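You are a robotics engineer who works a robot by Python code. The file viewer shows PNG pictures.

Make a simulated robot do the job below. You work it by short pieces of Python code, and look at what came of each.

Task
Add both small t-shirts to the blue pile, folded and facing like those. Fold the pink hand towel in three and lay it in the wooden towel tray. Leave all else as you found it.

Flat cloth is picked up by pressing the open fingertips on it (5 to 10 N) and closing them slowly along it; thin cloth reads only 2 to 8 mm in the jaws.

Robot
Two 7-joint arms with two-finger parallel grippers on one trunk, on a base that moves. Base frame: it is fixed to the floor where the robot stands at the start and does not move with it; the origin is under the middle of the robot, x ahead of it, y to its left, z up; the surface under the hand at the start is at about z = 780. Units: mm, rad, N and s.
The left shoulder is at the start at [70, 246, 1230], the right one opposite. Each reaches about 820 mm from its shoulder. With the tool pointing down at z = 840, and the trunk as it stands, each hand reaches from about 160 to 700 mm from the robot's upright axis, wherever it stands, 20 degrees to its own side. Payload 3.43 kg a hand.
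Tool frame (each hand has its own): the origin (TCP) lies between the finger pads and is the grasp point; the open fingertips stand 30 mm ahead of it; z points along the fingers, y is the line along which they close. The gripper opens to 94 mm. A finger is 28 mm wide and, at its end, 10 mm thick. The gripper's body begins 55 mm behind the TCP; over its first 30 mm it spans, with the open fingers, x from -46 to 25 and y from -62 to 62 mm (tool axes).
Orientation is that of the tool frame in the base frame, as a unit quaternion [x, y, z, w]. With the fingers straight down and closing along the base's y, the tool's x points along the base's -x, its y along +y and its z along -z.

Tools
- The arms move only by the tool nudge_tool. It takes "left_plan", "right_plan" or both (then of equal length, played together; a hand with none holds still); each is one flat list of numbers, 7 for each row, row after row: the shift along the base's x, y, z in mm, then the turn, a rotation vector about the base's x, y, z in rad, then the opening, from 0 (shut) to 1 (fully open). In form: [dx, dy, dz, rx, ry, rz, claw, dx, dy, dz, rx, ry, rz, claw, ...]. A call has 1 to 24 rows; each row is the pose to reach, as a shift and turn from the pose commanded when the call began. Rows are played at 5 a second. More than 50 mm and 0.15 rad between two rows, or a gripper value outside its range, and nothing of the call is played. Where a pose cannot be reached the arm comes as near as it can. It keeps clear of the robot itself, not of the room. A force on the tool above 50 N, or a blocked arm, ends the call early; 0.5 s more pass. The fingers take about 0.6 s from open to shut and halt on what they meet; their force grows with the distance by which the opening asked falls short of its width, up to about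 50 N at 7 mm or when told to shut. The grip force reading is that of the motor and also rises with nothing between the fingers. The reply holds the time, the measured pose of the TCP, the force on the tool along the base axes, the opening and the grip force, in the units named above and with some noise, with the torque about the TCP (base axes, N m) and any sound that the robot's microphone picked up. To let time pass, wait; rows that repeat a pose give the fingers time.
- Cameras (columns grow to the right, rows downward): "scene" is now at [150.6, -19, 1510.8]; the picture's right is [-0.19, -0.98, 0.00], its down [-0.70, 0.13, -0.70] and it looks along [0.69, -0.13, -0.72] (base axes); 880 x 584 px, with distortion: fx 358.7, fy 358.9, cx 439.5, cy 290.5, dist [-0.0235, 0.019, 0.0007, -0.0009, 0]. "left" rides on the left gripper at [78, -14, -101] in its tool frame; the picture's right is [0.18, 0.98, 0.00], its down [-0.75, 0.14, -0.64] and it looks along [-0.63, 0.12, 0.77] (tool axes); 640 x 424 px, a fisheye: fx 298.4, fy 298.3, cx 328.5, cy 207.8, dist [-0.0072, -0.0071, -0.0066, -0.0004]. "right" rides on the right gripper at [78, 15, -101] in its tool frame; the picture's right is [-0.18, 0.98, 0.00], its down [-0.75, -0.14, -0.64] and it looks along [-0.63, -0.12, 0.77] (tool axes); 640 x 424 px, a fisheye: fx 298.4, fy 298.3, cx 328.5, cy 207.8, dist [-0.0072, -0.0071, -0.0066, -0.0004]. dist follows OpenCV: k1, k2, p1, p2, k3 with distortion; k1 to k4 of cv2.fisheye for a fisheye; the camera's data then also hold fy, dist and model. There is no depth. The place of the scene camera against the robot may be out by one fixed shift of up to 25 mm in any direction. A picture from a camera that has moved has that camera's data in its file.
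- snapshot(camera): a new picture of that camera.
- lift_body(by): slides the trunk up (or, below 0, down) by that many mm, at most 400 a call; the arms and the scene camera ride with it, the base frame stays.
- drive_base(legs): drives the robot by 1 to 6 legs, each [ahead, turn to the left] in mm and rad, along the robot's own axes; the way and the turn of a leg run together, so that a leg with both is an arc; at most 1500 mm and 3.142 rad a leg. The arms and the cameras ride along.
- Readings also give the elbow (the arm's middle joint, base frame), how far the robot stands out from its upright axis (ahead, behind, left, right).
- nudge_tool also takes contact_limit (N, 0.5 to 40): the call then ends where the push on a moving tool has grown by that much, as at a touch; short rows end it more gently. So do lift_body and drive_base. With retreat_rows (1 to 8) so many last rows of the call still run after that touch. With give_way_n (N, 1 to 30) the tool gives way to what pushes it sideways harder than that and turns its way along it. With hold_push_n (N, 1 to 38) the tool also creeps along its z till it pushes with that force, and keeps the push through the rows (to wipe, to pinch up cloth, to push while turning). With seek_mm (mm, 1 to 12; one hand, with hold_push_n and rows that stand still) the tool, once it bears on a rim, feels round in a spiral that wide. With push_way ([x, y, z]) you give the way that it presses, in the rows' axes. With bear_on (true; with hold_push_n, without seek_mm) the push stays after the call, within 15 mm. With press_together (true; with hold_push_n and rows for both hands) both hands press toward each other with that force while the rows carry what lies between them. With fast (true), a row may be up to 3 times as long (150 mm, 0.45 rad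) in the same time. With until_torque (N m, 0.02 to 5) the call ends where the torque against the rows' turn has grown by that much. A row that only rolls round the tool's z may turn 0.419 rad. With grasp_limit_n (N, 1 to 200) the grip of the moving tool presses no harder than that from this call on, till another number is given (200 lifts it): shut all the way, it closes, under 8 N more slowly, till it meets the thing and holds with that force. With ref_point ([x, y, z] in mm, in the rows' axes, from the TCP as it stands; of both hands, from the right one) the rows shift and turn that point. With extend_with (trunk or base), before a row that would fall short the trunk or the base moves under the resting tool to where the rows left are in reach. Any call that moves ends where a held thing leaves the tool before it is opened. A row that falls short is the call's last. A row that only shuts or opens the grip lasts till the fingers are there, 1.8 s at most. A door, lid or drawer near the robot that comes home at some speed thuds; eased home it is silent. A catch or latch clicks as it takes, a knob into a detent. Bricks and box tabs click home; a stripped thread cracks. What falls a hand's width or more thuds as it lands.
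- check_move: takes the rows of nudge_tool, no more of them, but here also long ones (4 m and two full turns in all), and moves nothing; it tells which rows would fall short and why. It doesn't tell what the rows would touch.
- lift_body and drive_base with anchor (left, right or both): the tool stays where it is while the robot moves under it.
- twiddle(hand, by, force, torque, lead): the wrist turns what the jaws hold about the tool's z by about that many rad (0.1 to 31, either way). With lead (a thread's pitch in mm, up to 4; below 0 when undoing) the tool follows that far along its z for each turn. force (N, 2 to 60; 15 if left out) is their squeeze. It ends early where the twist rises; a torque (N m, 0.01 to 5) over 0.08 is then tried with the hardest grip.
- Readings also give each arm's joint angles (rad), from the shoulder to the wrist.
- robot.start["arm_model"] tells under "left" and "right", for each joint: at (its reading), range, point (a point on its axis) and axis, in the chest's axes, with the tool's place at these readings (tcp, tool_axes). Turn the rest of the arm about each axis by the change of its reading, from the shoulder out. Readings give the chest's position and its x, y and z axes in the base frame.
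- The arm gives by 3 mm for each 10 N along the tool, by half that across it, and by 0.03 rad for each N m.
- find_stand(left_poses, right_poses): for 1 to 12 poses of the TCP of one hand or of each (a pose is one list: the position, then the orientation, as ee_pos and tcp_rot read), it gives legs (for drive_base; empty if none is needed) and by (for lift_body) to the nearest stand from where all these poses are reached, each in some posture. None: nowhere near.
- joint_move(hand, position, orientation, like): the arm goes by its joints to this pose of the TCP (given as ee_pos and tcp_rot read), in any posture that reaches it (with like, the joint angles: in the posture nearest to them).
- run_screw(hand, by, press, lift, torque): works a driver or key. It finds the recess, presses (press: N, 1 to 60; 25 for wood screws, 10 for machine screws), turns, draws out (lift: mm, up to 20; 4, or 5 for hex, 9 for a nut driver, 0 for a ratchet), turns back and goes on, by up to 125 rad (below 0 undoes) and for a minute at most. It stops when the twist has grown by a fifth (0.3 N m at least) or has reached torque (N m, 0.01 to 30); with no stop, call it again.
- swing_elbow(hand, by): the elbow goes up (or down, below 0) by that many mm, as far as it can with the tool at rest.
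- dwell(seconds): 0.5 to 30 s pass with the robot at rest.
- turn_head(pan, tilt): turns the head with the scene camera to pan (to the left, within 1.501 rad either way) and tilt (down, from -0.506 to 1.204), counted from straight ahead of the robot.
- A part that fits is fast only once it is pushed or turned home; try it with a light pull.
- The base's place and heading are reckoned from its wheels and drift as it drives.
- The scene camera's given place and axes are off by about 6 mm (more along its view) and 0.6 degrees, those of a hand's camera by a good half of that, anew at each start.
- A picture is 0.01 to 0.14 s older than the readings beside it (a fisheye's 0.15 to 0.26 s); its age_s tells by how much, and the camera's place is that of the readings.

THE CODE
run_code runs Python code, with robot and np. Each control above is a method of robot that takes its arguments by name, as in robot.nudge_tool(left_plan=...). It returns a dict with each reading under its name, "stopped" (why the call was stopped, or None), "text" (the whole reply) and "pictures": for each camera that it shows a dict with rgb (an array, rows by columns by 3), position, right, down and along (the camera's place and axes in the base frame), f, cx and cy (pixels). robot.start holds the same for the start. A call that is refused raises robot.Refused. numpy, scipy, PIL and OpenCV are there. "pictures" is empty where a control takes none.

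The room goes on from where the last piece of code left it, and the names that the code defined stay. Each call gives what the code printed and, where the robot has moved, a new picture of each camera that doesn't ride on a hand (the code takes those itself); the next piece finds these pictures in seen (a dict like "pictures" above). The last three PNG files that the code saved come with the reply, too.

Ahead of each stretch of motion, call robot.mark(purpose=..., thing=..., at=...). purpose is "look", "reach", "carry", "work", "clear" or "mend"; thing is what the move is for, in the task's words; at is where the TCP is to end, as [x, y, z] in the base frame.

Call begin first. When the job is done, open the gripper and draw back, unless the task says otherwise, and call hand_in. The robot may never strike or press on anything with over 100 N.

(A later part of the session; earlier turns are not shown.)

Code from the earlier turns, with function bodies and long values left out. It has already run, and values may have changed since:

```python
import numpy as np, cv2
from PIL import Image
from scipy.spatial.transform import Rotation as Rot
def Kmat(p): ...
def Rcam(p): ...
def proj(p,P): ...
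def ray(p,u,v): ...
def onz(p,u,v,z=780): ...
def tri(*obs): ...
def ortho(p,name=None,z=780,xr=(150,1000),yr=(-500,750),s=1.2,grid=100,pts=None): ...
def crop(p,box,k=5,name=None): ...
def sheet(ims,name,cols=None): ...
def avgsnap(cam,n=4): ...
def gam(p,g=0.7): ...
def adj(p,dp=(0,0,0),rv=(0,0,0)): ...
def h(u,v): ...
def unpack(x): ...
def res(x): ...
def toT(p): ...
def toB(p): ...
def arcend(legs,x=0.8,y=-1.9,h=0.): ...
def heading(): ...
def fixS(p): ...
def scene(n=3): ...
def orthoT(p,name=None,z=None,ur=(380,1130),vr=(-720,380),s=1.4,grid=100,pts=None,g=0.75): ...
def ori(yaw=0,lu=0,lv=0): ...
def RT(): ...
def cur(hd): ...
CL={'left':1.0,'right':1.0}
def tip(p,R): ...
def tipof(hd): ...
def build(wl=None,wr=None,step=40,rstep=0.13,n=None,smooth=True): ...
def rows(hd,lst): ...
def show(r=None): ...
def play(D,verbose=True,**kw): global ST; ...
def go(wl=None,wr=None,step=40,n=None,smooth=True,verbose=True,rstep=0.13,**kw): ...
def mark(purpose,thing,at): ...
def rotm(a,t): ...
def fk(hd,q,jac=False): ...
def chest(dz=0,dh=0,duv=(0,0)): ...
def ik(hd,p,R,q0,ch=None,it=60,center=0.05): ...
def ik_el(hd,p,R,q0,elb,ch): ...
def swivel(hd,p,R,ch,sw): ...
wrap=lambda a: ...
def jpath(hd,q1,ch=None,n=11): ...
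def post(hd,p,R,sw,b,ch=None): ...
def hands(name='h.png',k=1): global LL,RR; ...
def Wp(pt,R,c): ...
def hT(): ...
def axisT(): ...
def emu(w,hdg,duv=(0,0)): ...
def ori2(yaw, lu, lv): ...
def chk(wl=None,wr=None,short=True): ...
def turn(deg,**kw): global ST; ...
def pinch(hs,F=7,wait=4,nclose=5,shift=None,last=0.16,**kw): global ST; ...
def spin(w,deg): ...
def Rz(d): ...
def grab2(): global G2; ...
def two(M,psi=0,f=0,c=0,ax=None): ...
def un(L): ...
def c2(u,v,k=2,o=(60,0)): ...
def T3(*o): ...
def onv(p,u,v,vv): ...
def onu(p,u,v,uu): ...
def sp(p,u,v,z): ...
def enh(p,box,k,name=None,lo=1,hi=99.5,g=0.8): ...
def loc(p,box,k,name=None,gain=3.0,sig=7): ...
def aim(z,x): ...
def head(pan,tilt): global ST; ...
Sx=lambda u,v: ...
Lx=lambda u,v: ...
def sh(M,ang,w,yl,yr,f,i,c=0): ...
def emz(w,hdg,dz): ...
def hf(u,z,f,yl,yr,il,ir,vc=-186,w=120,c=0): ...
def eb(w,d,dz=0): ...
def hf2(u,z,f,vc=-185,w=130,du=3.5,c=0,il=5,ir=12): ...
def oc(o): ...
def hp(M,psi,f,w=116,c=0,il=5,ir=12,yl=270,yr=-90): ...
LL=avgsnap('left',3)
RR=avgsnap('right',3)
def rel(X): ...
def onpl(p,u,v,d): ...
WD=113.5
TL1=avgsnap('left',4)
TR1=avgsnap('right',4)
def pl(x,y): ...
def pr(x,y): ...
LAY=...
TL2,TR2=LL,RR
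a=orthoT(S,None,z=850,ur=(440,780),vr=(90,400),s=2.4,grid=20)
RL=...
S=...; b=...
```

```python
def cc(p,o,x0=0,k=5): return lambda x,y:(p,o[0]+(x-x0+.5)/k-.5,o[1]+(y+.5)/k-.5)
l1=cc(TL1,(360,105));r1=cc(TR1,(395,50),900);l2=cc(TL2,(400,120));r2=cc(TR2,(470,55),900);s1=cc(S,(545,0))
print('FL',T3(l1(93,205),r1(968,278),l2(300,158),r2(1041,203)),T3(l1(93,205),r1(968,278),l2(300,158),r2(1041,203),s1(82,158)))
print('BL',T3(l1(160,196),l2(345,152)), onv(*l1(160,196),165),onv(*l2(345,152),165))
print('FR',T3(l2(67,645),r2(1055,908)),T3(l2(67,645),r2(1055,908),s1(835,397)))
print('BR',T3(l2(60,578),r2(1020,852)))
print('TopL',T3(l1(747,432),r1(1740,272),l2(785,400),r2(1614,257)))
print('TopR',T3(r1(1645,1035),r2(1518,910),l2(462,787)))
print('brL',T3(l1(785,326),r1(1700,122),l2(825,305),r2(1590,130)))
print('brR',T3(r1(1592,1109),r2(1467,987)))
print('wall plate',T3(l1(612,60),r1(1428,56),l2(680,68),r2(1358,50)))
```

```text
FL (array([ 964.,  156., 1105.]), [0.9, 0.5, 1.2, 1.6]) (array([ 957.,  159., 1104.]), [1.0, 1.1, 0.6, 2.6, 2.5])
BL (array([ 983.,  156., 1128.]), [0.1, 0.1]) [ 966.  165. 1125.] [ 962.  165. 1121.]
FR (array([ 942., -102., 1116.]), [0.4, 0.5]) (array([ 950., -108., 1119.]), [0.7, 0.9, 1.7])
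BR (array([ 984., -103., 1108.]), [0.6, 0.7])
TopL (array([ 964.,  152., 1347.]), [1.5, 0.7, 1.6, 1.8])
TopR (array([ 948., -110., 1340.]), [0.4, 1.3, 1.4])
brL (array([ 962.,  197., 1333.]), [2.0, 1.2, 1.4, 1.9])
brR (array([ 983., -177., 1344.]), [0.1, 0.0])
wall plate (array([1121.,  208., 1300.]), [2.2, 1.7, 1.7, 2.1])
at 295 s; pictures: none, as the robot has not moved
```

```python
def ht(u,v,z,f,w=250,c=0,psi=0,il=0,ir=0,yl=270,yr=-90): return hp((u,v,z),psi,f,w=w,c=c,il=il,ir=ir,yl=yl,yr=yr)
def em(P,ax,hd,dz=0):
    d=np.array(ax,float)-axisT()[:2]
    return [tuple((lambda a:(a[0]-[0,0,dz],a[1],a[2]))(emu(w,hd,d)) for w in p) for p in P]
for ax,hd,dz in(((250,-280),0,0),((250,-280),10,0),((250,-280),5,-80),((270,-250),5,0),((270,-250),5,-80)):
  for f in (130,145):
    ready=em([ht(560,0,1000,60,w=260),ht(600,0,1020,90,w=260)],(0,0),0)
    P=[ht(860,18,1040,f-15),ht(955,18,1070,f),ht(962,18,1125,f),ht(800,18,1200,100),ht(620,18,1230,60)]
    print(ax,hd,dz,f,end=' ');chk(*un(ready+em(P,ax,hd,dz)))
```

```text
(250, -280) 0 0 130 left: row 3, 4, 5, 6, 7 (row 3: joint 3, 7 at its end ; short by 197.0 mm and 0.314 | right: row 3, 4, 5, 6 (row 3: the arm would meet the other arm; short by 28.0 mm and 0.035
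(250, -280) 0 0 145 left: row 3, 4, 5, 6, 7 (row 3: joint 3, 7 at its end ; short by 220.0 mm and 0.541 | right: row 3, 4, 5, 6 (row 3: the arm would meet the robot's body; short by 42.0 mm and 0.105
(250, -280) 10 0 130 left: row 3, 4, 5, 6, 7 (row 3: joint 3, 7 at its end ; short by 130.0 mm and 0.332 | right: row 4, 5 (row 4: the arm would meet the robot's body; short by 41.0 mm and 0.105
(250, -280) 10 0 145 left: row 3, 4, 5, 6, 7 (row 3: joint 3, 7 at its end ; short by 151.0 mm and 0.559 | right: row 4, 5, 6, 7 (row 4: the arm would meet the robot's body; short by 100.0 mm and 0.244
(250, -280) 5 -80 130 left: row 3, 4, 5, 6, 7 (row 3: joint 3, 7 at its end ; short by 153.0 mm and 0.279 | right: row 4, 5 (row 4: the arm would meet the robot's body; short by 30.0 mm and 0.07
(250, -280) 5 -80 145 left: row 3, 4, 5, 6, 7 (row 3: joint 3, 7 at its end ; short by 182.0 mm and 0.524 | right: row 3, 4, 5, 6 (row 3: the arm would meet the other arm; short by 4.0 mm and 0.017
(270, -250) 5 0 130 left: row 3, 4, 5, 6, 7 (row 3: joint 3, 7 at its end ; short by 137.0 mm and 0.297 | right: row 4, 5, 7 (row 4: the arm would meet the robot's body; short by 28.0 mm and 0.07
(270, -250) 5 0 145 left: row 3, 4, 5, 6, 7 (row 3: joint 3, 7 at its end ; short by 158.0 mm and 0.541 | right: row 4, 5, 6, 7 (row 4: the arm would meet the robot's body; short by 87.0 mm and 0.227
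(270, -250) 5 -80 130 left: row 3, 4, 5, 6, 7 (row 3: joint 3, 7 at its end ; short by 128.0 mm and 0.262
(270, -250) 5 -80 145 left: row 3, 4, 5, 6, 7 (row 3: joint 3, 7 at its end ; short by 159.0 mm and 0.506 | right: row 4, 5 (row 4: the arm is stretched; short by 36.0 mm and 0.087
at 295 s; pictures: scene
```

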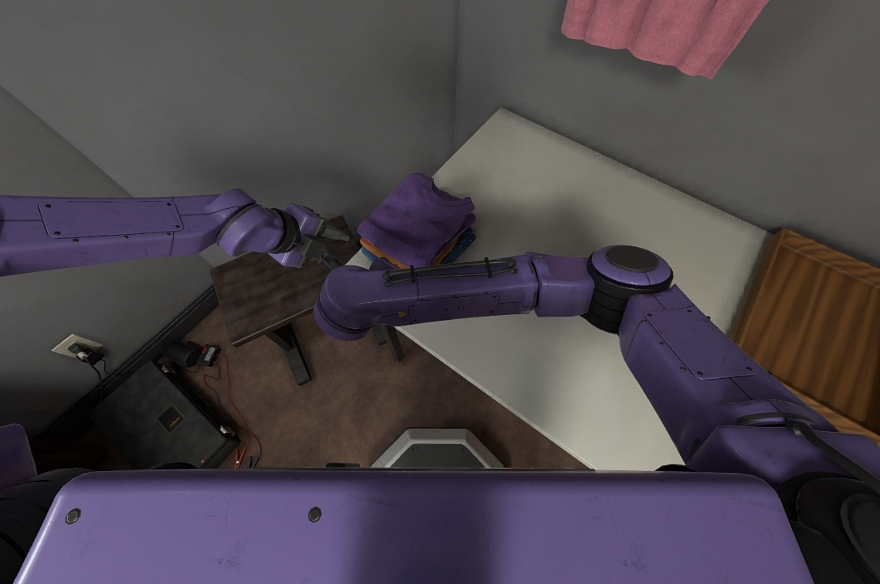

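```python
def rdy():
    a=em([ht(560,0,1000,45,w=300,yl=210),ht(560,0,1000,45,w=300,yl=150),ht(600,0,1020,80,w=260,yl=90)],(0,0),0)
    return a
for ax,hd,dz in(((250,-280),10,-80),((270,-250),5,-80),((270,-220),5,-60),((260,-152),0,0),((260,-152),0,-80),((260,-100),0,-80)):
  for f in (130,145):
    P=[ht(860,18,1040,f-15,yl=90),ht(955,18,1070,f,yl=90),ht(962,18,1125,f,yl=90),ht(800,18,1200,100,yl=90),ht(620,18,1230,60,yl=90)]
    print(ax,hd,dz,f,end=' ');chk(*un(rdy()+em(P,ax,hd,dz)))
```

```text
(250, -280) 10 -80 130 every row is in reach
(250, -280) 10 -80 145 left: row 5, 6, 7 (row 5: the arm is stretched; short by 47.0 mm and 2.758 | right: row 5, 6, 7 (row 5: the arm would meet the robot's body; short by 47.0 mm and 0.122
(270, -250) 5 -80 130 left: row 8 (row 8: joint 4 at its end ; short by 113.0 mm and 0.611
(270, -250) 5 -80 145 left: row 5, 6, 7, 8 (row 5: the arm is stretched; short by 39.0 mm and 2.321 | right: row 5, 6, 7, 8 (row 5: the arm would meet the robot's body; short by 35.0 mm and 0.087
(270, -220) 5 -60 130 left: row 8 (row 8: joint 1, 4 at its end ; short by 148.0 mm and 0.785
(270, -220) 5 -60 145 left: row 5, 6, 7, 8 (row 5: the arm is stretched; short by 36.0 mm and 2.129 | right: row 5, 6, 8 (row 5: the arm is stretched; short by 22.0 mm and 0.07
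(260, -152) 0 0 130 left: row 8 (row 8: joint 4 at its end ; short by 173.0 mm and 0.89
(260, -152) 0 0 145 left: row 5, 6, 7, 8 (row 5: the arm is stretched; short by 32.0 mm and 1.902 | right: row 5, 6, 7, 8 (row 5: the arm would meet the robot's body; short by 43.0 mm and 0.105
(260, -152) 0 -80 130 left: row 8 (row 8: joint 1, 4 at its end ; short by 182.0 mm and 0.942
(260, -152) 0 -80 145 left: row 5, 6, 7, 8 (row 5: joint 3, 5 at its end ; short by 8.0 mm and 0.593 | right: row 5 (row 5: the arm is stretched; short by 5.0 mm and 0.017
(260, -100) 0 -80 130 left: row 7, 8 (row 7: joint 1, 4 at its end ; short by 7.0 mm and 0.017
(260, -100) 0 -80 145 left: row 5, 6, 7, 8 (row 5: joint 3, 5 at its end ; short by 9.0 mm and 0.646
at 295 s; pictures: scene
```

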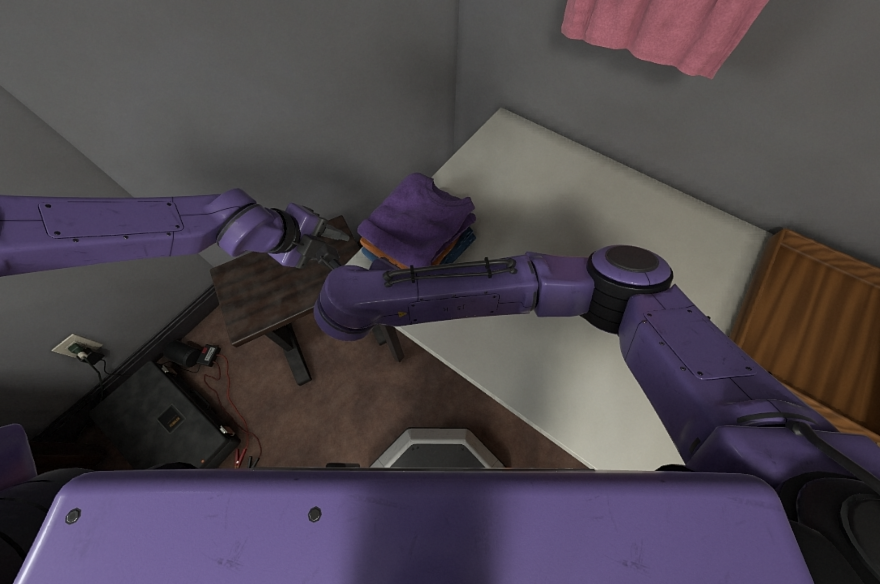

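```python
def T(u,v,z,f,**k): return ht(u,v,z,f,yl=90,**k)
def pipeline(ax,hd,dz,vc):
    P=[T(860,18,1040,115),T(955,18,1070,130),T(975,18,1130,130),T(800,0,1200,100),T(620,-60,1230,55),T(750,vc,1270,60),T(890,vc,1260,60),T(720,vc,1090,25),T(570,vc,940,-10),T(660,vc,900,-25),T(725,vc,800,-35),T(780,vc,800,-10),T(880,vc,783,3),T(730,vc,900,10),T(610,vc,800,28),T(560,vc,795,5)]
    print(ax,hd,dz,vc,end=' ');chk(*un(rdy()+em(P,ax,hd,dz)))
for ax,hd,dz,vc in(((250,-250),0,0,-250),((250,-250),0,-50,-250),((260,-220),0,0,-220),((250,-220),0,-40,-220),((250,-152),0,0,-152),((250,-280),0,-40,-250)):
    pipeline(ax,hd,dz,vc)
print()
for ax,hd,dz in(((250,-250),-20,0),((250,-250),-30,0),((250,-220),-30,0),((250,-152),-35,0),((250,-280),-25,0),((250,-320),-25,0)):
    P=[ht(u,-557,z,f,w=110,yl=90,yr=-90,il=25,ir=25) for u,z,f in((850,1100,45),(1020,1075,60),(900,940,45),(800,810,25),(785,850,10))]
    print(ax,hd,dz,end=' ');chk(*un(rdy()+em(P,ax,hd,dz)))
```

```text
(250, -250) 0 0 -250 left: row 8, 9, 10, 11, 12, 13, 14, 15, 18, 19 (row 8: joint 4 at its end ; short by 154.0 mm and 0.855 | right: row 5, 6, 7 (row 5: the arm would meet the robot's body; short by 78.0 mm and 0.192
(250, -250) 0 -50 -250 left: row 8, 9, 10, 11, 12, 13, 14, 15, 16, 18, 19 (row 8: joint 1, 4 at its end ; short by 154.0 mm and 0.855 | right: row 5, 6, 8, 9, 10 (row 5: the arm would meet the robot's body; short by 47.0 mm and 0.122
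(260, -220) 0 0 -220 left: row 8, 9, 10, 11, 12, 13, 14, 15, 18, 19 (row 8: joint 4 at its end ; short by 172.0 mm and 0.977 | right: row 5, 6, 8, 9, 10 (row 5: the arm would meet the robot's body; short by 38.0 mm and 0.105
(250, -220) 0 -40 -220 left: row 8, 9, 10, 11, 12, 13, 14, 15, 18, 19 (row 8: joint 4 at its end ; short by 167.0 mm and 0.908 | right: row 5, 6 (row 5: the arm would meet the robot's body; short by 24.0 mm and 0.07
(250, -152) 0 0 -152 left: row 8, 9, 10 (row 8: joint 4 at its end ; short by 176.0 mm and 0.995
(250, -280) 0 -40 -250 left: row 8, 9, 10, 11, 12, 13, 14, 15, 18 (row 8: joint 4 at its end ; short by 138.0 mm and 0.75 | right: row 5, 6, 7, 8, 9, 10 (row 5: the arm would meet the robot's body; short by 93.0 mm and 0.244

(250, -250) -20 0 right: row 5, 6 (row 5: the arm is stretched; short by 28.0 mm and 0.035
(250, -250) -30 0 right: row 5, 6 (row 5: the arm is stretched; short by 83.0 mm and 0.14
(250, -220) -30 0 right: row 5, 6, 7, 8 (row 5: the arm is stretched; short by 96.0 mm and 0.157
(250, -152) -35 0 right: row 5, 6, 7, 8 (row 5: the arm is stretched; short by 169.0 mm and 0.279
(250, -280) -25 0 right: row 5, 6 (row 5: the arm is stretched; short by 44.0 mm and 0.07
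(250, -320) -25 0 right: row 5, 6 (row 5: the arm is stretched; short by 32.0 mm and 0.052
at 295 s; pictures: scene
```

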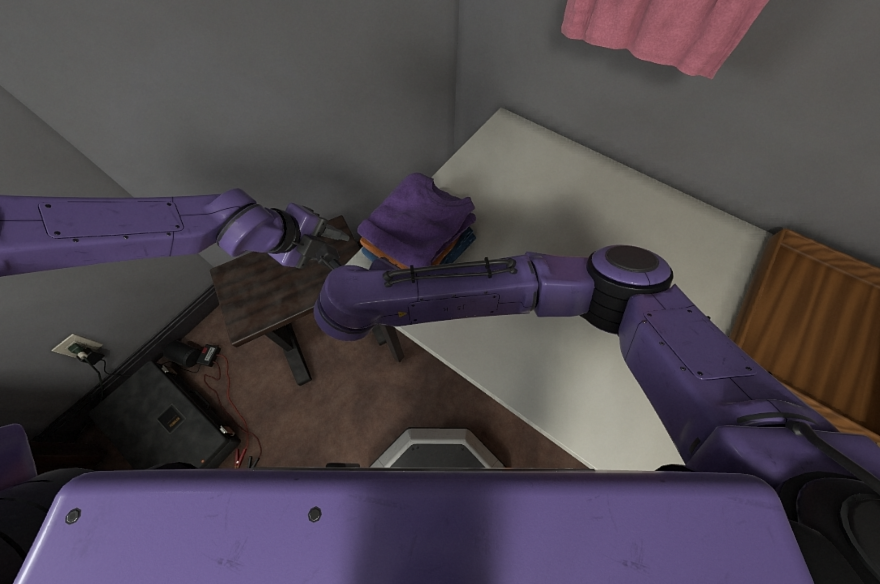

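```python
AX=(255,-152)
def rdy2(): 
    return em([ht(520,60,985,50,w=260,yl=235,c=.35),ht(560,50,1030,75,w=280,yl=185,c=.35)],(0,0),0)
print([ (a[0].round(),b[0].round()) for a,b in rdy2()])
for dz in (0,-40):
    vc=-152
    P=[ht(850,-40,1040,100,w=270,yl=135),T(915,18,1075,130),T(955,18,1100,130),T(975,18,1130,130),T(880,5,1150,100),T(740,-60,1130,50),T(620,-120,1080,10),T(750,vc,1220,35),T(890,vc,1280,60),T(720,vc,1090,25),T(570,vc,940,-10),T(660,vc,900,-25),T(725,vc,800,-35),T(780,vc,800,-10),T(885,vc,783,3),T(730,vc,900,10),T(610,vc,800,33),T(560,vc,795,5)]
    print(dz,end=' ');chk(*un(rdy2()+em(P,AX,0,dz)))
```

```text
[(array([ 425.,  291., 1004.]), array([ 576.,   79., 1004.])), (array([ 452.,  311., 1038.]), array([ 615.,   83., 1038.]))]
0 every row is in reach
-40 every row is in reach
at 295 s; pictures: scene
```

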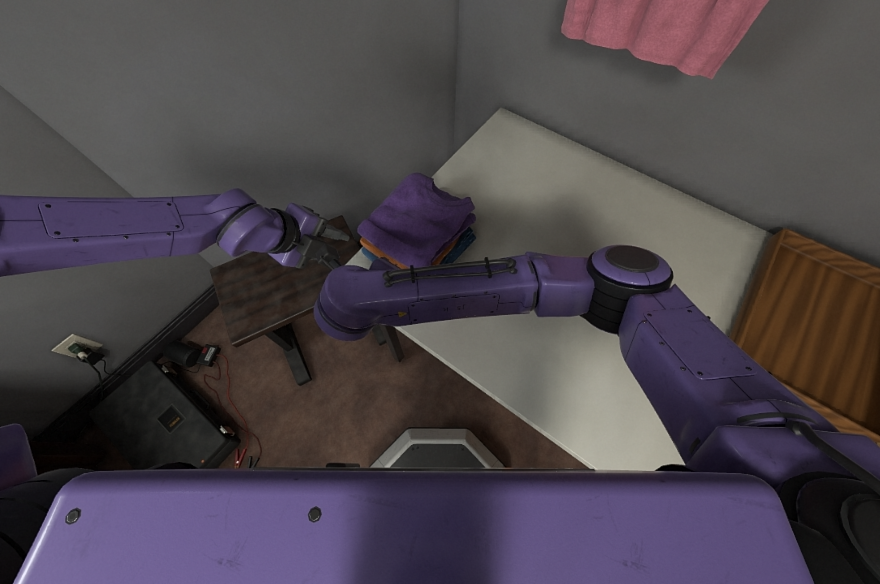

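```python
mark('reach','pink hand towel',(890,18,1056))
up=hp((438,225,945),0,38,w=WD+65,c=.35,yl=258)
R2=rdy2()
if chk(*un([up]+R2)):
    go(*un([up]+R2),step=40,rstep=0.145,verbose=False)
    ST=robot.drive_base(legs=[[0,float(np.radians(-hT()))],[123,0]]);print(axisT().round(),round(hT(),1),ST['stopped'])
    head(0,0.88)
    show()
    S=scene(4);Image.fromarray(gam(S,0.75)['rgb']).save('s.png');hands('h.png',1)
```

```text
every row is in reach
[ 251. -152.    0.] 0.3 None
left tcp [ 783.4   39.3 1038. ] tip [ 812.4   39.6 1030.2] z [ 0.97  0.01 -0.26] F [-0.6  2.3 -0.3] open 33.2 grip 0.1 elb [ 544.  242. 1348.] q [ 2.16  0.57  0.45  2.28 -0.44  1.54  2.06]
right tcp [ 785.2 -239.5 1038.2] tip [ 814.2 -239.4 1030.3] z [ 0.96  0.   -0.26] F [1.5 4.1 0.5] open 33.6 grip 0.0 elb [ 550. -564. 1157.] q [ 1.28  0.72  1.4   2.16 -0.68  1.75 -0.39]
t 302.9 stopped None chest z 1229.9
at 303 s; pictures: scene, s.png, h.png
```

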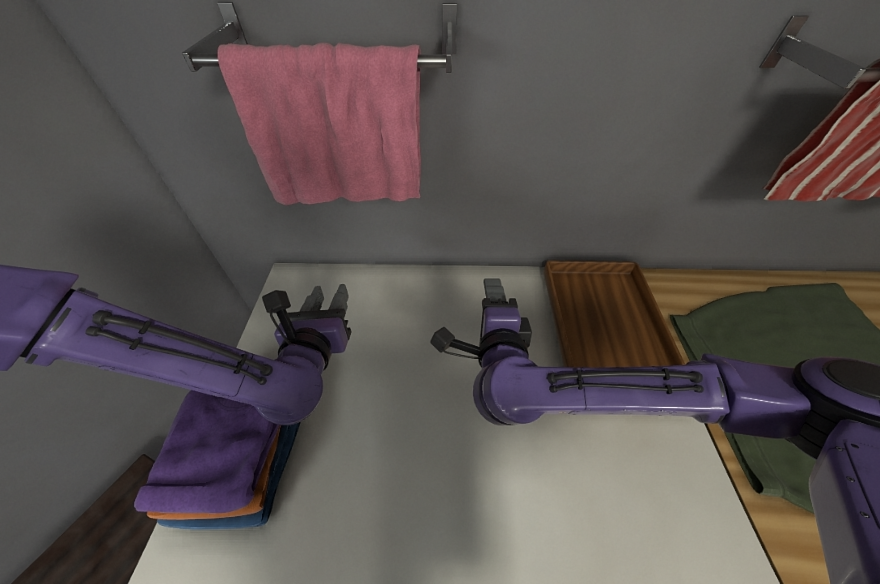

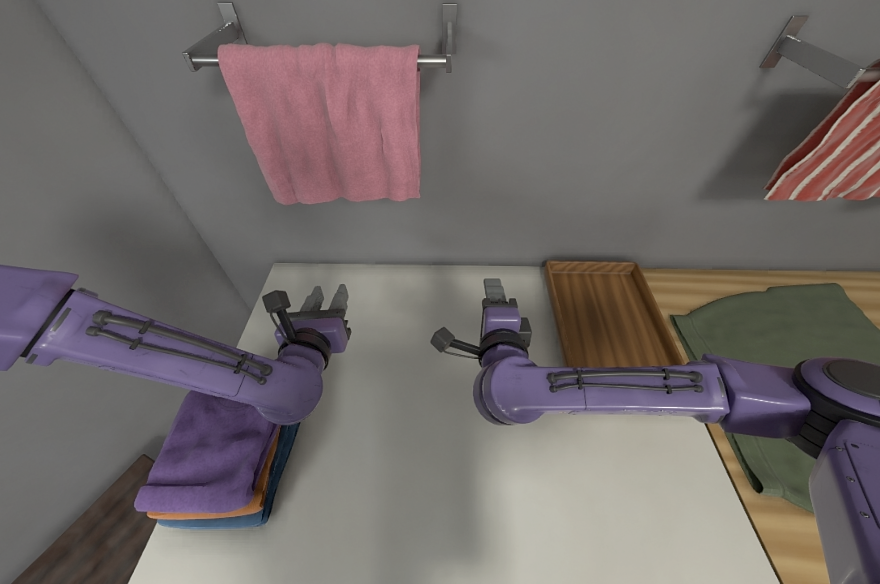

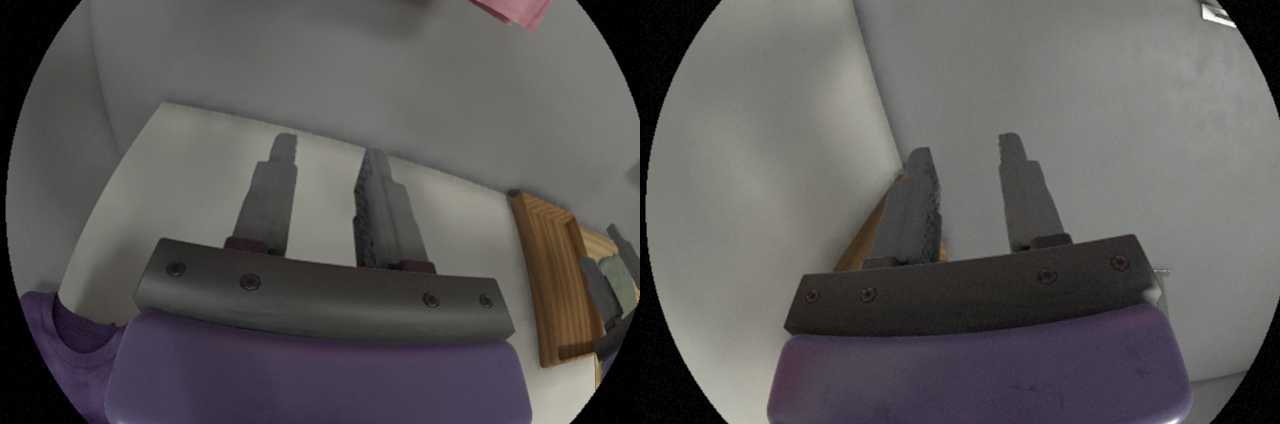

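```python
S3=S
crop(gam(S,0.8),(200,30,470,220),5,'s.png')
s3=lambda x,y:(S3,x,y)
print('FR',T3(l2(67,645),r2(1055,908),s1(835,397),s3(420,197)))
print('TopR',T3(r1(1645,1035),r2(1518,910),l2(462,787),s3(418,46)))
print('TopL',T3(l1(747,432),r1(1740,272),l2(785,400),r2(1614,257),s3(220,46)))
print('brR',T3(r1(1592,1109),r2(1467,987),s3(449,63)),'brL',T3(l1(785,326),r1(1700,122),l2(825,305),r2(1590,130),s3(189,62)))
```

```text
FR (array([ 953., -110., 1120.]), [0.9, 0.8, 2.4, 1.5])
TopR (array([ 963., -122., 1351.]), [1.7, 1.5, 1.5, 4.0])
TopL (array([ 969.,  150., 1351.]), [1.2, 1.3, 1.9, 1.9, 0.5])
brR (array([ 965., -161., 1333.]), [0.6, 0.8, 0.4]) brL (array([ 963.,  197., 1334.]), [1.9, 1.3, 1.4, 1.9, 0.4])
at 303 s; pictures: s.png
```

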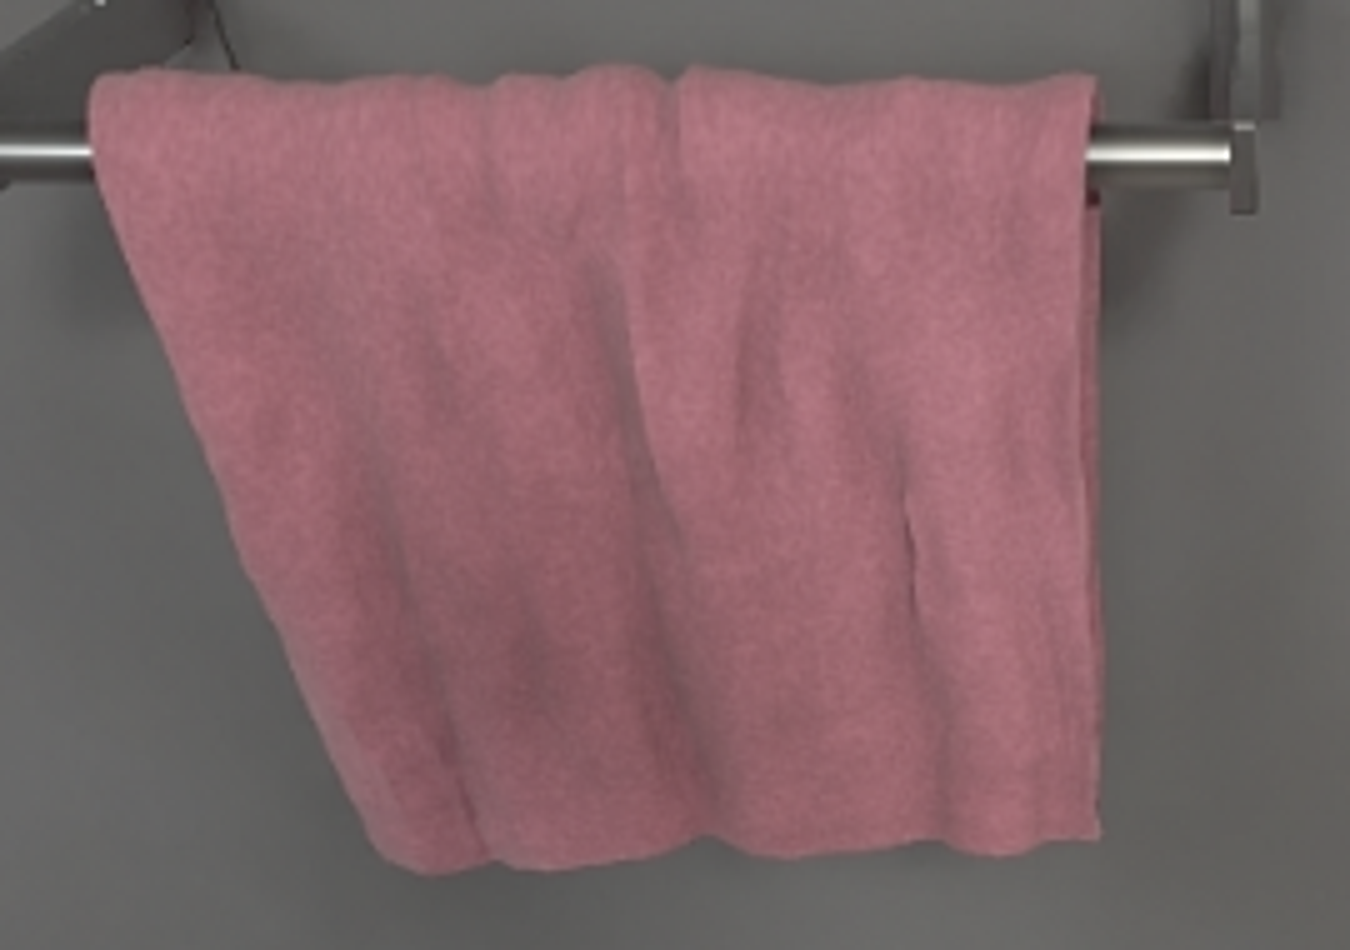

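```python
AP=[ht(855,-35,1052,93,w=262,yl=140,c=.35),ht(895,10,1074,110,w=240,yl=105,c=.35),T(918,23,1086,122,w=230,c=.35)]
if chk(*un(AP)):
    go(*un(AP),step=35,rstep=0.14)
    LL=avgsnap('left',4);RR=avgsnap('right',4);S=scene(3)
    sheet([crop(gam(p),(0,0,640,424),1) for p in(LL,RR)],'h.png')
```

```text
every row is in reach
left tcp [ 892.2  138.1 1069.9] tip [ 917.6  138.2 1085.9] z [0.85 0.   0.53] F [-1.3  3.  -1.4] open 33.2 grip 0.0 elb [ 609.   79. 1275.] q [ 1.83 -0.08 -0.18  1.56 -0.72  2.33  0.9 ]
right tcp [ 891.9  -92.1 1070.2] tip [ 917.3  -92.2 1086.1] z [ 0.85 -0.    0.53] F [ 3.3  7.7 -1.3] open 33.6 grip 0.0 elb [ 591. -357. 1120.] q [ 1.22 -0.04  1.23  1.04 -1.41  1.84  0.  ]
t 306.5 stopped None chest z 1229.1
["left joints allow a turn about the tool's z of: [4.189, -2.443]", "right joints allow a turn about the tool's z of: [2.967, -2.967]"]
at 307 s; pictures: scene, h.png
```

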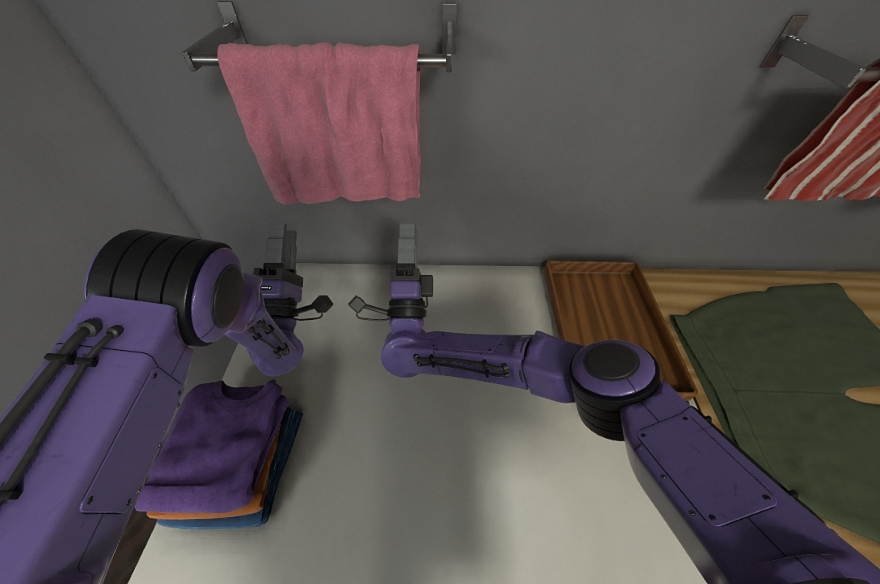

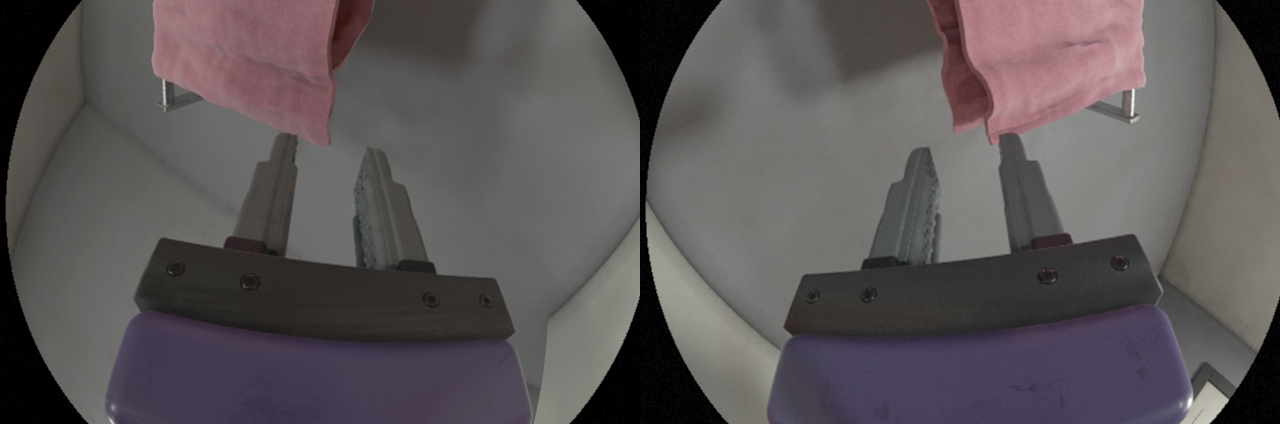

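```python
HL,HR,HS=LL,RR,S
sheet([crop(gam(LL,0.8),(290,0,400,160),6),crop(gam(RR,0.8),(270,0,380,160),6)],'h.png')
print('FR',T3((RR,352,145),(S,420,197)),'FL',T3((LL,329,146),l1(93,205),r1(968,278),l2(300,158),r2(1041,203)))
print('BR',T3((RR,315,132),l2(60,578),r2(1020,852)))
# bottom edge in scene image
a=S['rgb'].astype(float);m=(a[...,0]>a[...,1]*1.25)&(a[...,0]>90)
red=(a[...,0]-a[...,1])
E=[]
for x in range(277,421,3):
    col=red[180:215,x];th=(col[:5].mean()+col[-5:].mean())/2
    i=np.where(col>th)[0].max();E.append((x,180+i+(col[i]-th)/(col[i]-col[i+1])))
print(np.round(E,1)[[0,1,2,3,4,5,6,-8,-7,-6,-5,-4,-3,-2,-1]].tolist())
```

```text
FR (array([ 951., -112., 1123.]), [1.5, 0.6]) FL (array([ 961.,  156., 1105.]), [5.2, 1.0, 0.7, 0.5, 2.2])
BR (array([ 981., -103., 1109.]), [4.9, 0.7, 1.3])
[[277.0, 200.5], [280.0, 201.9], [283.0, 203.6], [286.0, 204.2], [289.0, 204.0], [292.0, 203.4], [295.0, 202.5], [397.0, 200.4], [400.0, 200.5], [403.0, 200.0], [406.0, 198.8], [409.0, 197.5], [412.0, 197.2], [415.0, 197.0], [418.0, 197.5]]
at 307 s; pictures: h.png
```

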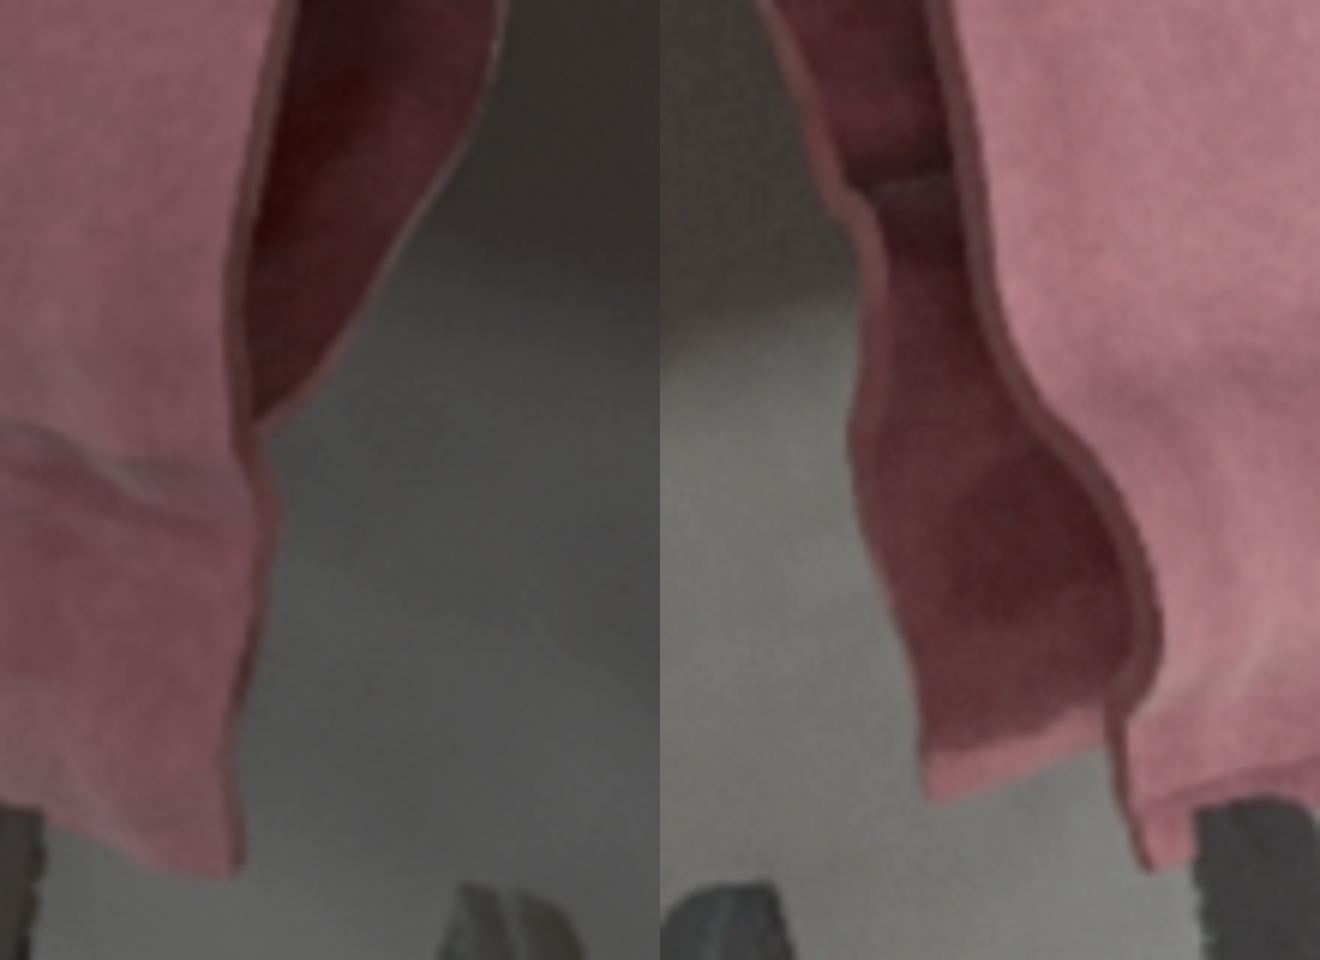

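```python
cl=lambda P:np.array([(290+(x+.5)/6-.5,(y+.5)/6-.5) for x,y in P]);cr=lambda P:np.array([(270+(x-660+.5)/6-.5,(y+.5)/6-.5) for x,y in P])
FLc=cl([(285,0),(250,190),(235,290),(245,430),(262,510),(250,620),(228,720),(238,870)]);BLc=cl([(505,0),(490,100),(420,220),(340,350),(258,430)])
FRc=cr([(938,0),(965,180),(990,310),(1040,410),(1120,510),(1150,610),(1140,690),(1112,715),(1120,800),(1148,868)]);BRc=cr([(765,0),(825,170),(870,230),(855,430),(870,540),(915,650),(925,800)])
def dense(C): 
    t=np.linspace(0,len(C)-1,300);return np.stack([np.interp(t,np.arange(len(C)),C[:,j]) for j in(0,1)],1)
def hit(e,p,C,S=S):
    us=np.arange(920,1010,.5);X=np.array([(lambda o,r:o+r*(u-o[0])/r[0])(toT(np.asarray(S['position'],float)),toT(ray(S,*e))) for u in us])
    q=proj(p,toB(X));D=np.linalg.norm(q[:,None]-dense(C)[None],axis=2).min(1);i=D.argmin();return X[i].round(),round(D[i],1)
for e in E[:12]: print('L',hit(e,LL,FLc))
for e in E[-14:]: print('R',hit(e,RR,FRc))
def onz(p,u,v,z):
    o=toT(np.asarray(p['position'],float));r=toT(ray(p,u,v));return (o+r*(z-o[2])/r[2]).round()
for z in(1108,1115): print('BR z',z,[onz(RR,*c,z)[:2].tolist() for c in BRc])
for z in(1118,1126): print('BL z',z,[onz(LL,*c,z)[:2].tolist() for c in BLc])
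print('FL',[onz(LL,*c,1107)[:2].tolist() for c in FLc])
```

```text
L (array([ 959.,  153., 1108.]), np.float64(0.4))
L (array([ 955.,  147., 1108.]), np.float64(0.3))
L (array([ 951.,  140., 1107.]), np.float64(0.4))
L (array([ 949.,  134., 1107.]), np.float64(0.3))
L (array([ 949.,  128., 1108.]), np.float64(0.2))
L (array([ 950.,  123., 1108.]), np.float64(0.3))
L (array([ 952.,  117., 1109.]), np.float64(0.3))
L (array([ 952.,  112., 1111.]), np.float64(0.2))
L (array([ 950.,  105., 1112.]), np.float64(0.1))
L (array([ 947.,   99., 1112.]), np.float64(0.4))
L (array([ 945.,   93., 1112.]), np.float64(0.4))
L (array([ 944.,   87., 1113.]), np.float64(0.2))
R (array([ 954.,  -38., 1117.]), np.float64(0.1))
R (array([ 955.,  -43., 1118.]), np.float64(0.3))
R (array([ 954.,  -49., 1119.]), np.float64(0.4))
R (array([ 952.,  -54., 1120.]), np.float64(0.1))
R (array([ 948.,  -60., 1120.]), np.float64(0.3))
R (array([ 944.,  -66., 1121.]), np.float64(0.5))
R (array([ 942.,  -72., 1121.]), np.float64(0.5))
R (array([ 942.,  -77., 1121.]), np.float64(0.2))
R (array([ 944.,  -82., 1121.]), np.float64(0.2))
R (array([ 947.,  -87., 1121.]), np.float64(0.3))
R (array([ 951.,  -93., 1121.]), np.float64(0.2))
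R (array([ 952.,  -98., 1121.]), np.float64(0.1))
R (array([ 952., -103., 1121.]), np.float64(0.1))
R (array([ 950., -109., 1122.]), np.float64(0.2))
BR z 1108 [[968.0, -9.0], [964.0, -27.0], [957.0, -34.0], [970.0, -56.0], [973.0, -69.0], [968.0, -82.0], [975.0, -103.0]]
BR z 1115 [[983.0, -8.0], [978.0, -29.0], [971.0, -36.0], [986.0, -60.0], [989.0, -74.0], [983.0, -88.0], [990.0, -110.0]]
BL z 1118 [[997.0, 54.0], [1000.0, 66.0], [989.0, 82.0], [976.0, 97.0], [962.0, 105.0]]
BL z 1126 [[1015.0, 53.0], [1017.0, 67.0], [1005.0, 84.0], [992.0, 101.0], [976.0, 109.0]]
FL [[932.0, 60.0], [932.0, 77.0], [933.0, 86.0], [940.0, 100.0], [946.0, 109.0], [948.0, 121.0], [948.0, 132.0], [957.0, 153.0]]
at 307 s; pictures: none, as the robot has not moved
```

```python
def TT(l,r,f,c,fr=None):
    Q=lambda f:Rot.from_rotvec(np.radians([0,-f,0]))
    return Wp(l,Q(f)*ori(90),c),Wp(r,Q(f if fr is None else fr)*ori(-90),c)
c=CL['left']
G1=[TT((930,136,1105),(928,-93,1117),127,c),TT((956,135,1110),(955,-94,1124),130,c),TT((956.5,135,1124),(955.5,-94,1139),130,c),TT((956.5,135,1139),(955.5,-94,1155),130,c)]
G2_=[TT((967,135,1126),(966,-94,1142),130,0)]
mark('reach','pink hand towel (front lower corners)',(933,135,1120))
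if chk(*un(G1+G2_)):
    go(*un(G1[:3]),step=14)
    LL=avgsnap('left',3);RR=avgsnap('right',3)
    sheet([crop(gam(LL,0.8),(230,20,430,240),4),crop(gam(RR,0.8),(230,20,430,240),4)],'h.png')
```

```text
every row is in reach
left tcp [ 933.6  134.9 1105.2] tip [ 956.7  134.9 1124.3] z [ 0.77 -0.    0.64] F [-1.6  3.3 -1.5] open 33.2 grip 0.0 elb [ 610.   90. 1267.] q [ 1.8  -0.04 -0.15  1.34 -0.7   2.24  0.92]
right tcp [ 933.3  -94.2 1120.1] tip [ 956.3  -94.2 1139.3] z [0.77 0.   0.64] F [ 3.4  8.3 -1.5] open 33.6 grip 0.1 elb [ 591. -331. 1135.] q [ 1.27 -0.13  1.23  0.79 -1.42  1.73  0.18]
t 308.8 stopped None chest z 1228.9
["left joints allow a turn about the tool's z of: [4.363, -2.443]", "right joints allow a turn about the tool's z of: [2.793, -3.142]"]
at 309 s; pictures: scene, h.png
```

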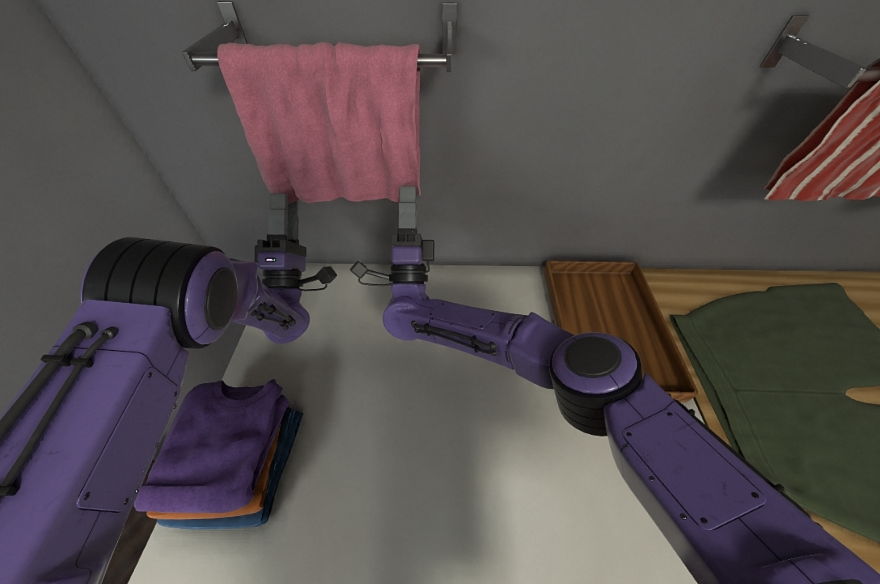

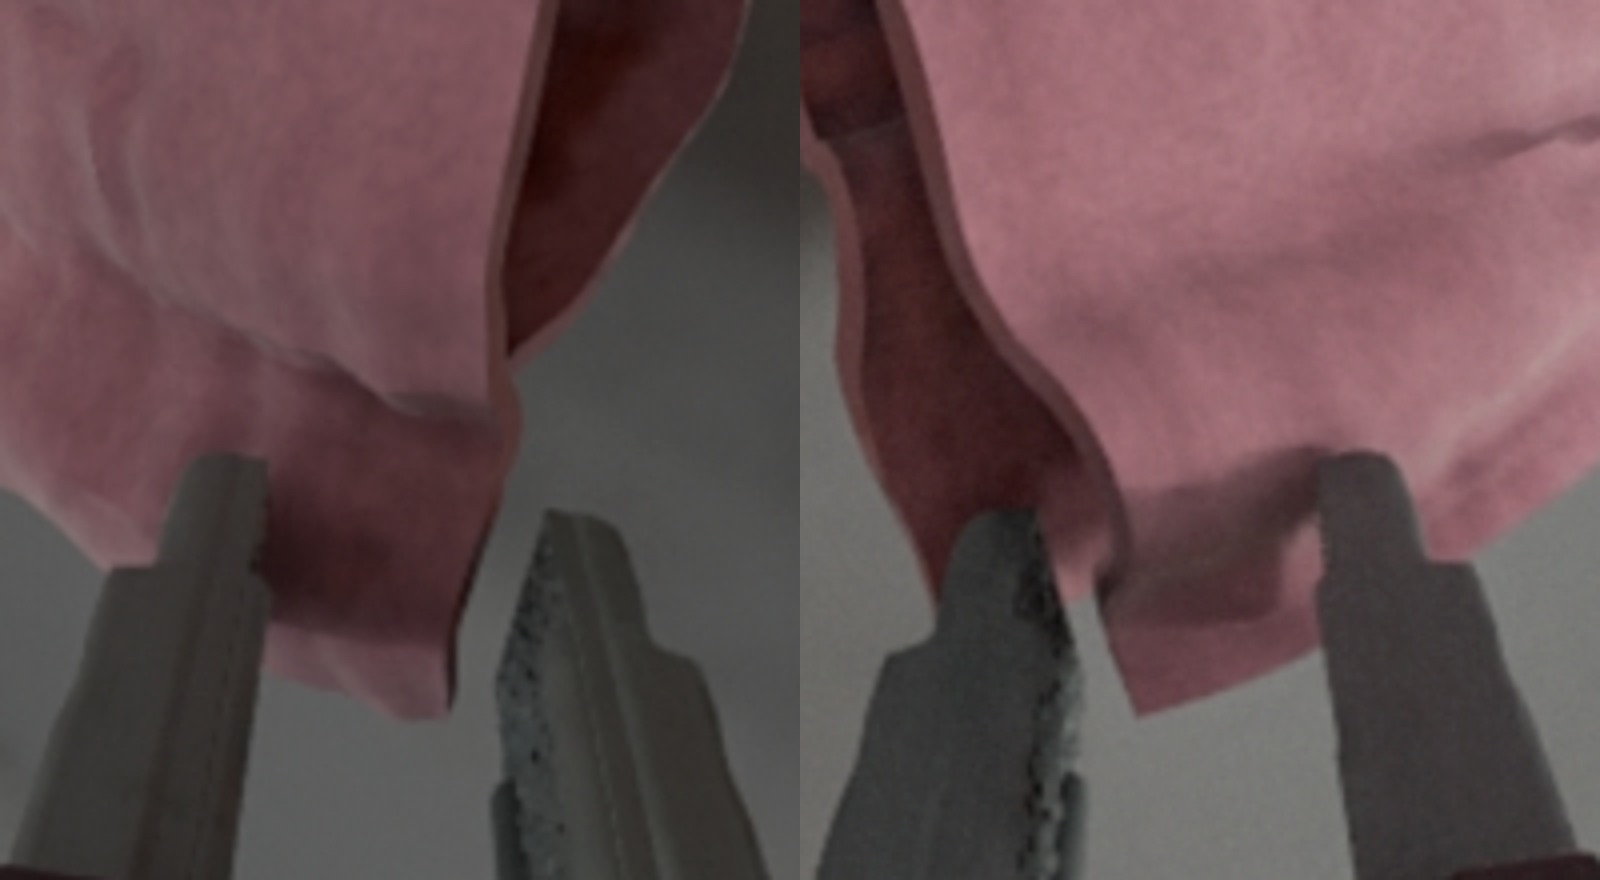

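```python
go(*un([TT((956.5,135,1140),(955,-94,1154),130,c),TT((961,135,1135),(959.5,-94,1149),130,.2),TT((966,135,1129),(964.5,-94,1143),130,0),TT((966,135,1129),(964.5,-94,1143),130,0)]),n=[2,2,2,1])
LL=avgsnap('left',3);RR=avgsnap('right',3)
sheet([crop(gam(LL,0.8),(230,20,430,240),4),crop(gam(RR,0.8),(230,20,430,240),4)],'h.png')
```

```text
left tcp [ 943.3  135.  1109. ] tip [ 966.2  134.9 1128.4] z [ 0.76 -0.    0.65] F [-1.1  2.4 -0.8] open 2.4 grip 48.2 elb [ 611.   94. 1263.] q [ 1.79 -0.03 -0.14  1.29 -0.7   2.2   0.93]
right tcp [ 941.2  -93.6 1123.1] tip [ 964.1  -93.5 1142.5] z [0.76 0.   0.65] F [ 3.3  8.2 -1.2] open 5.6 grip 9.3 elb [ 589. -322. 1135.] q [ 1.27 -0.16  1.22  0.71 -1.4   1.7   0.22]
t 310.9 stopped None chest z 1228.9
["left joints allow a turn about the tool's z of: [4.363, -2.269]", "right joints allow a turn about the tool's z of: [2.793, -3.142]"]
at 311 s; pictures: scene, h.png
```

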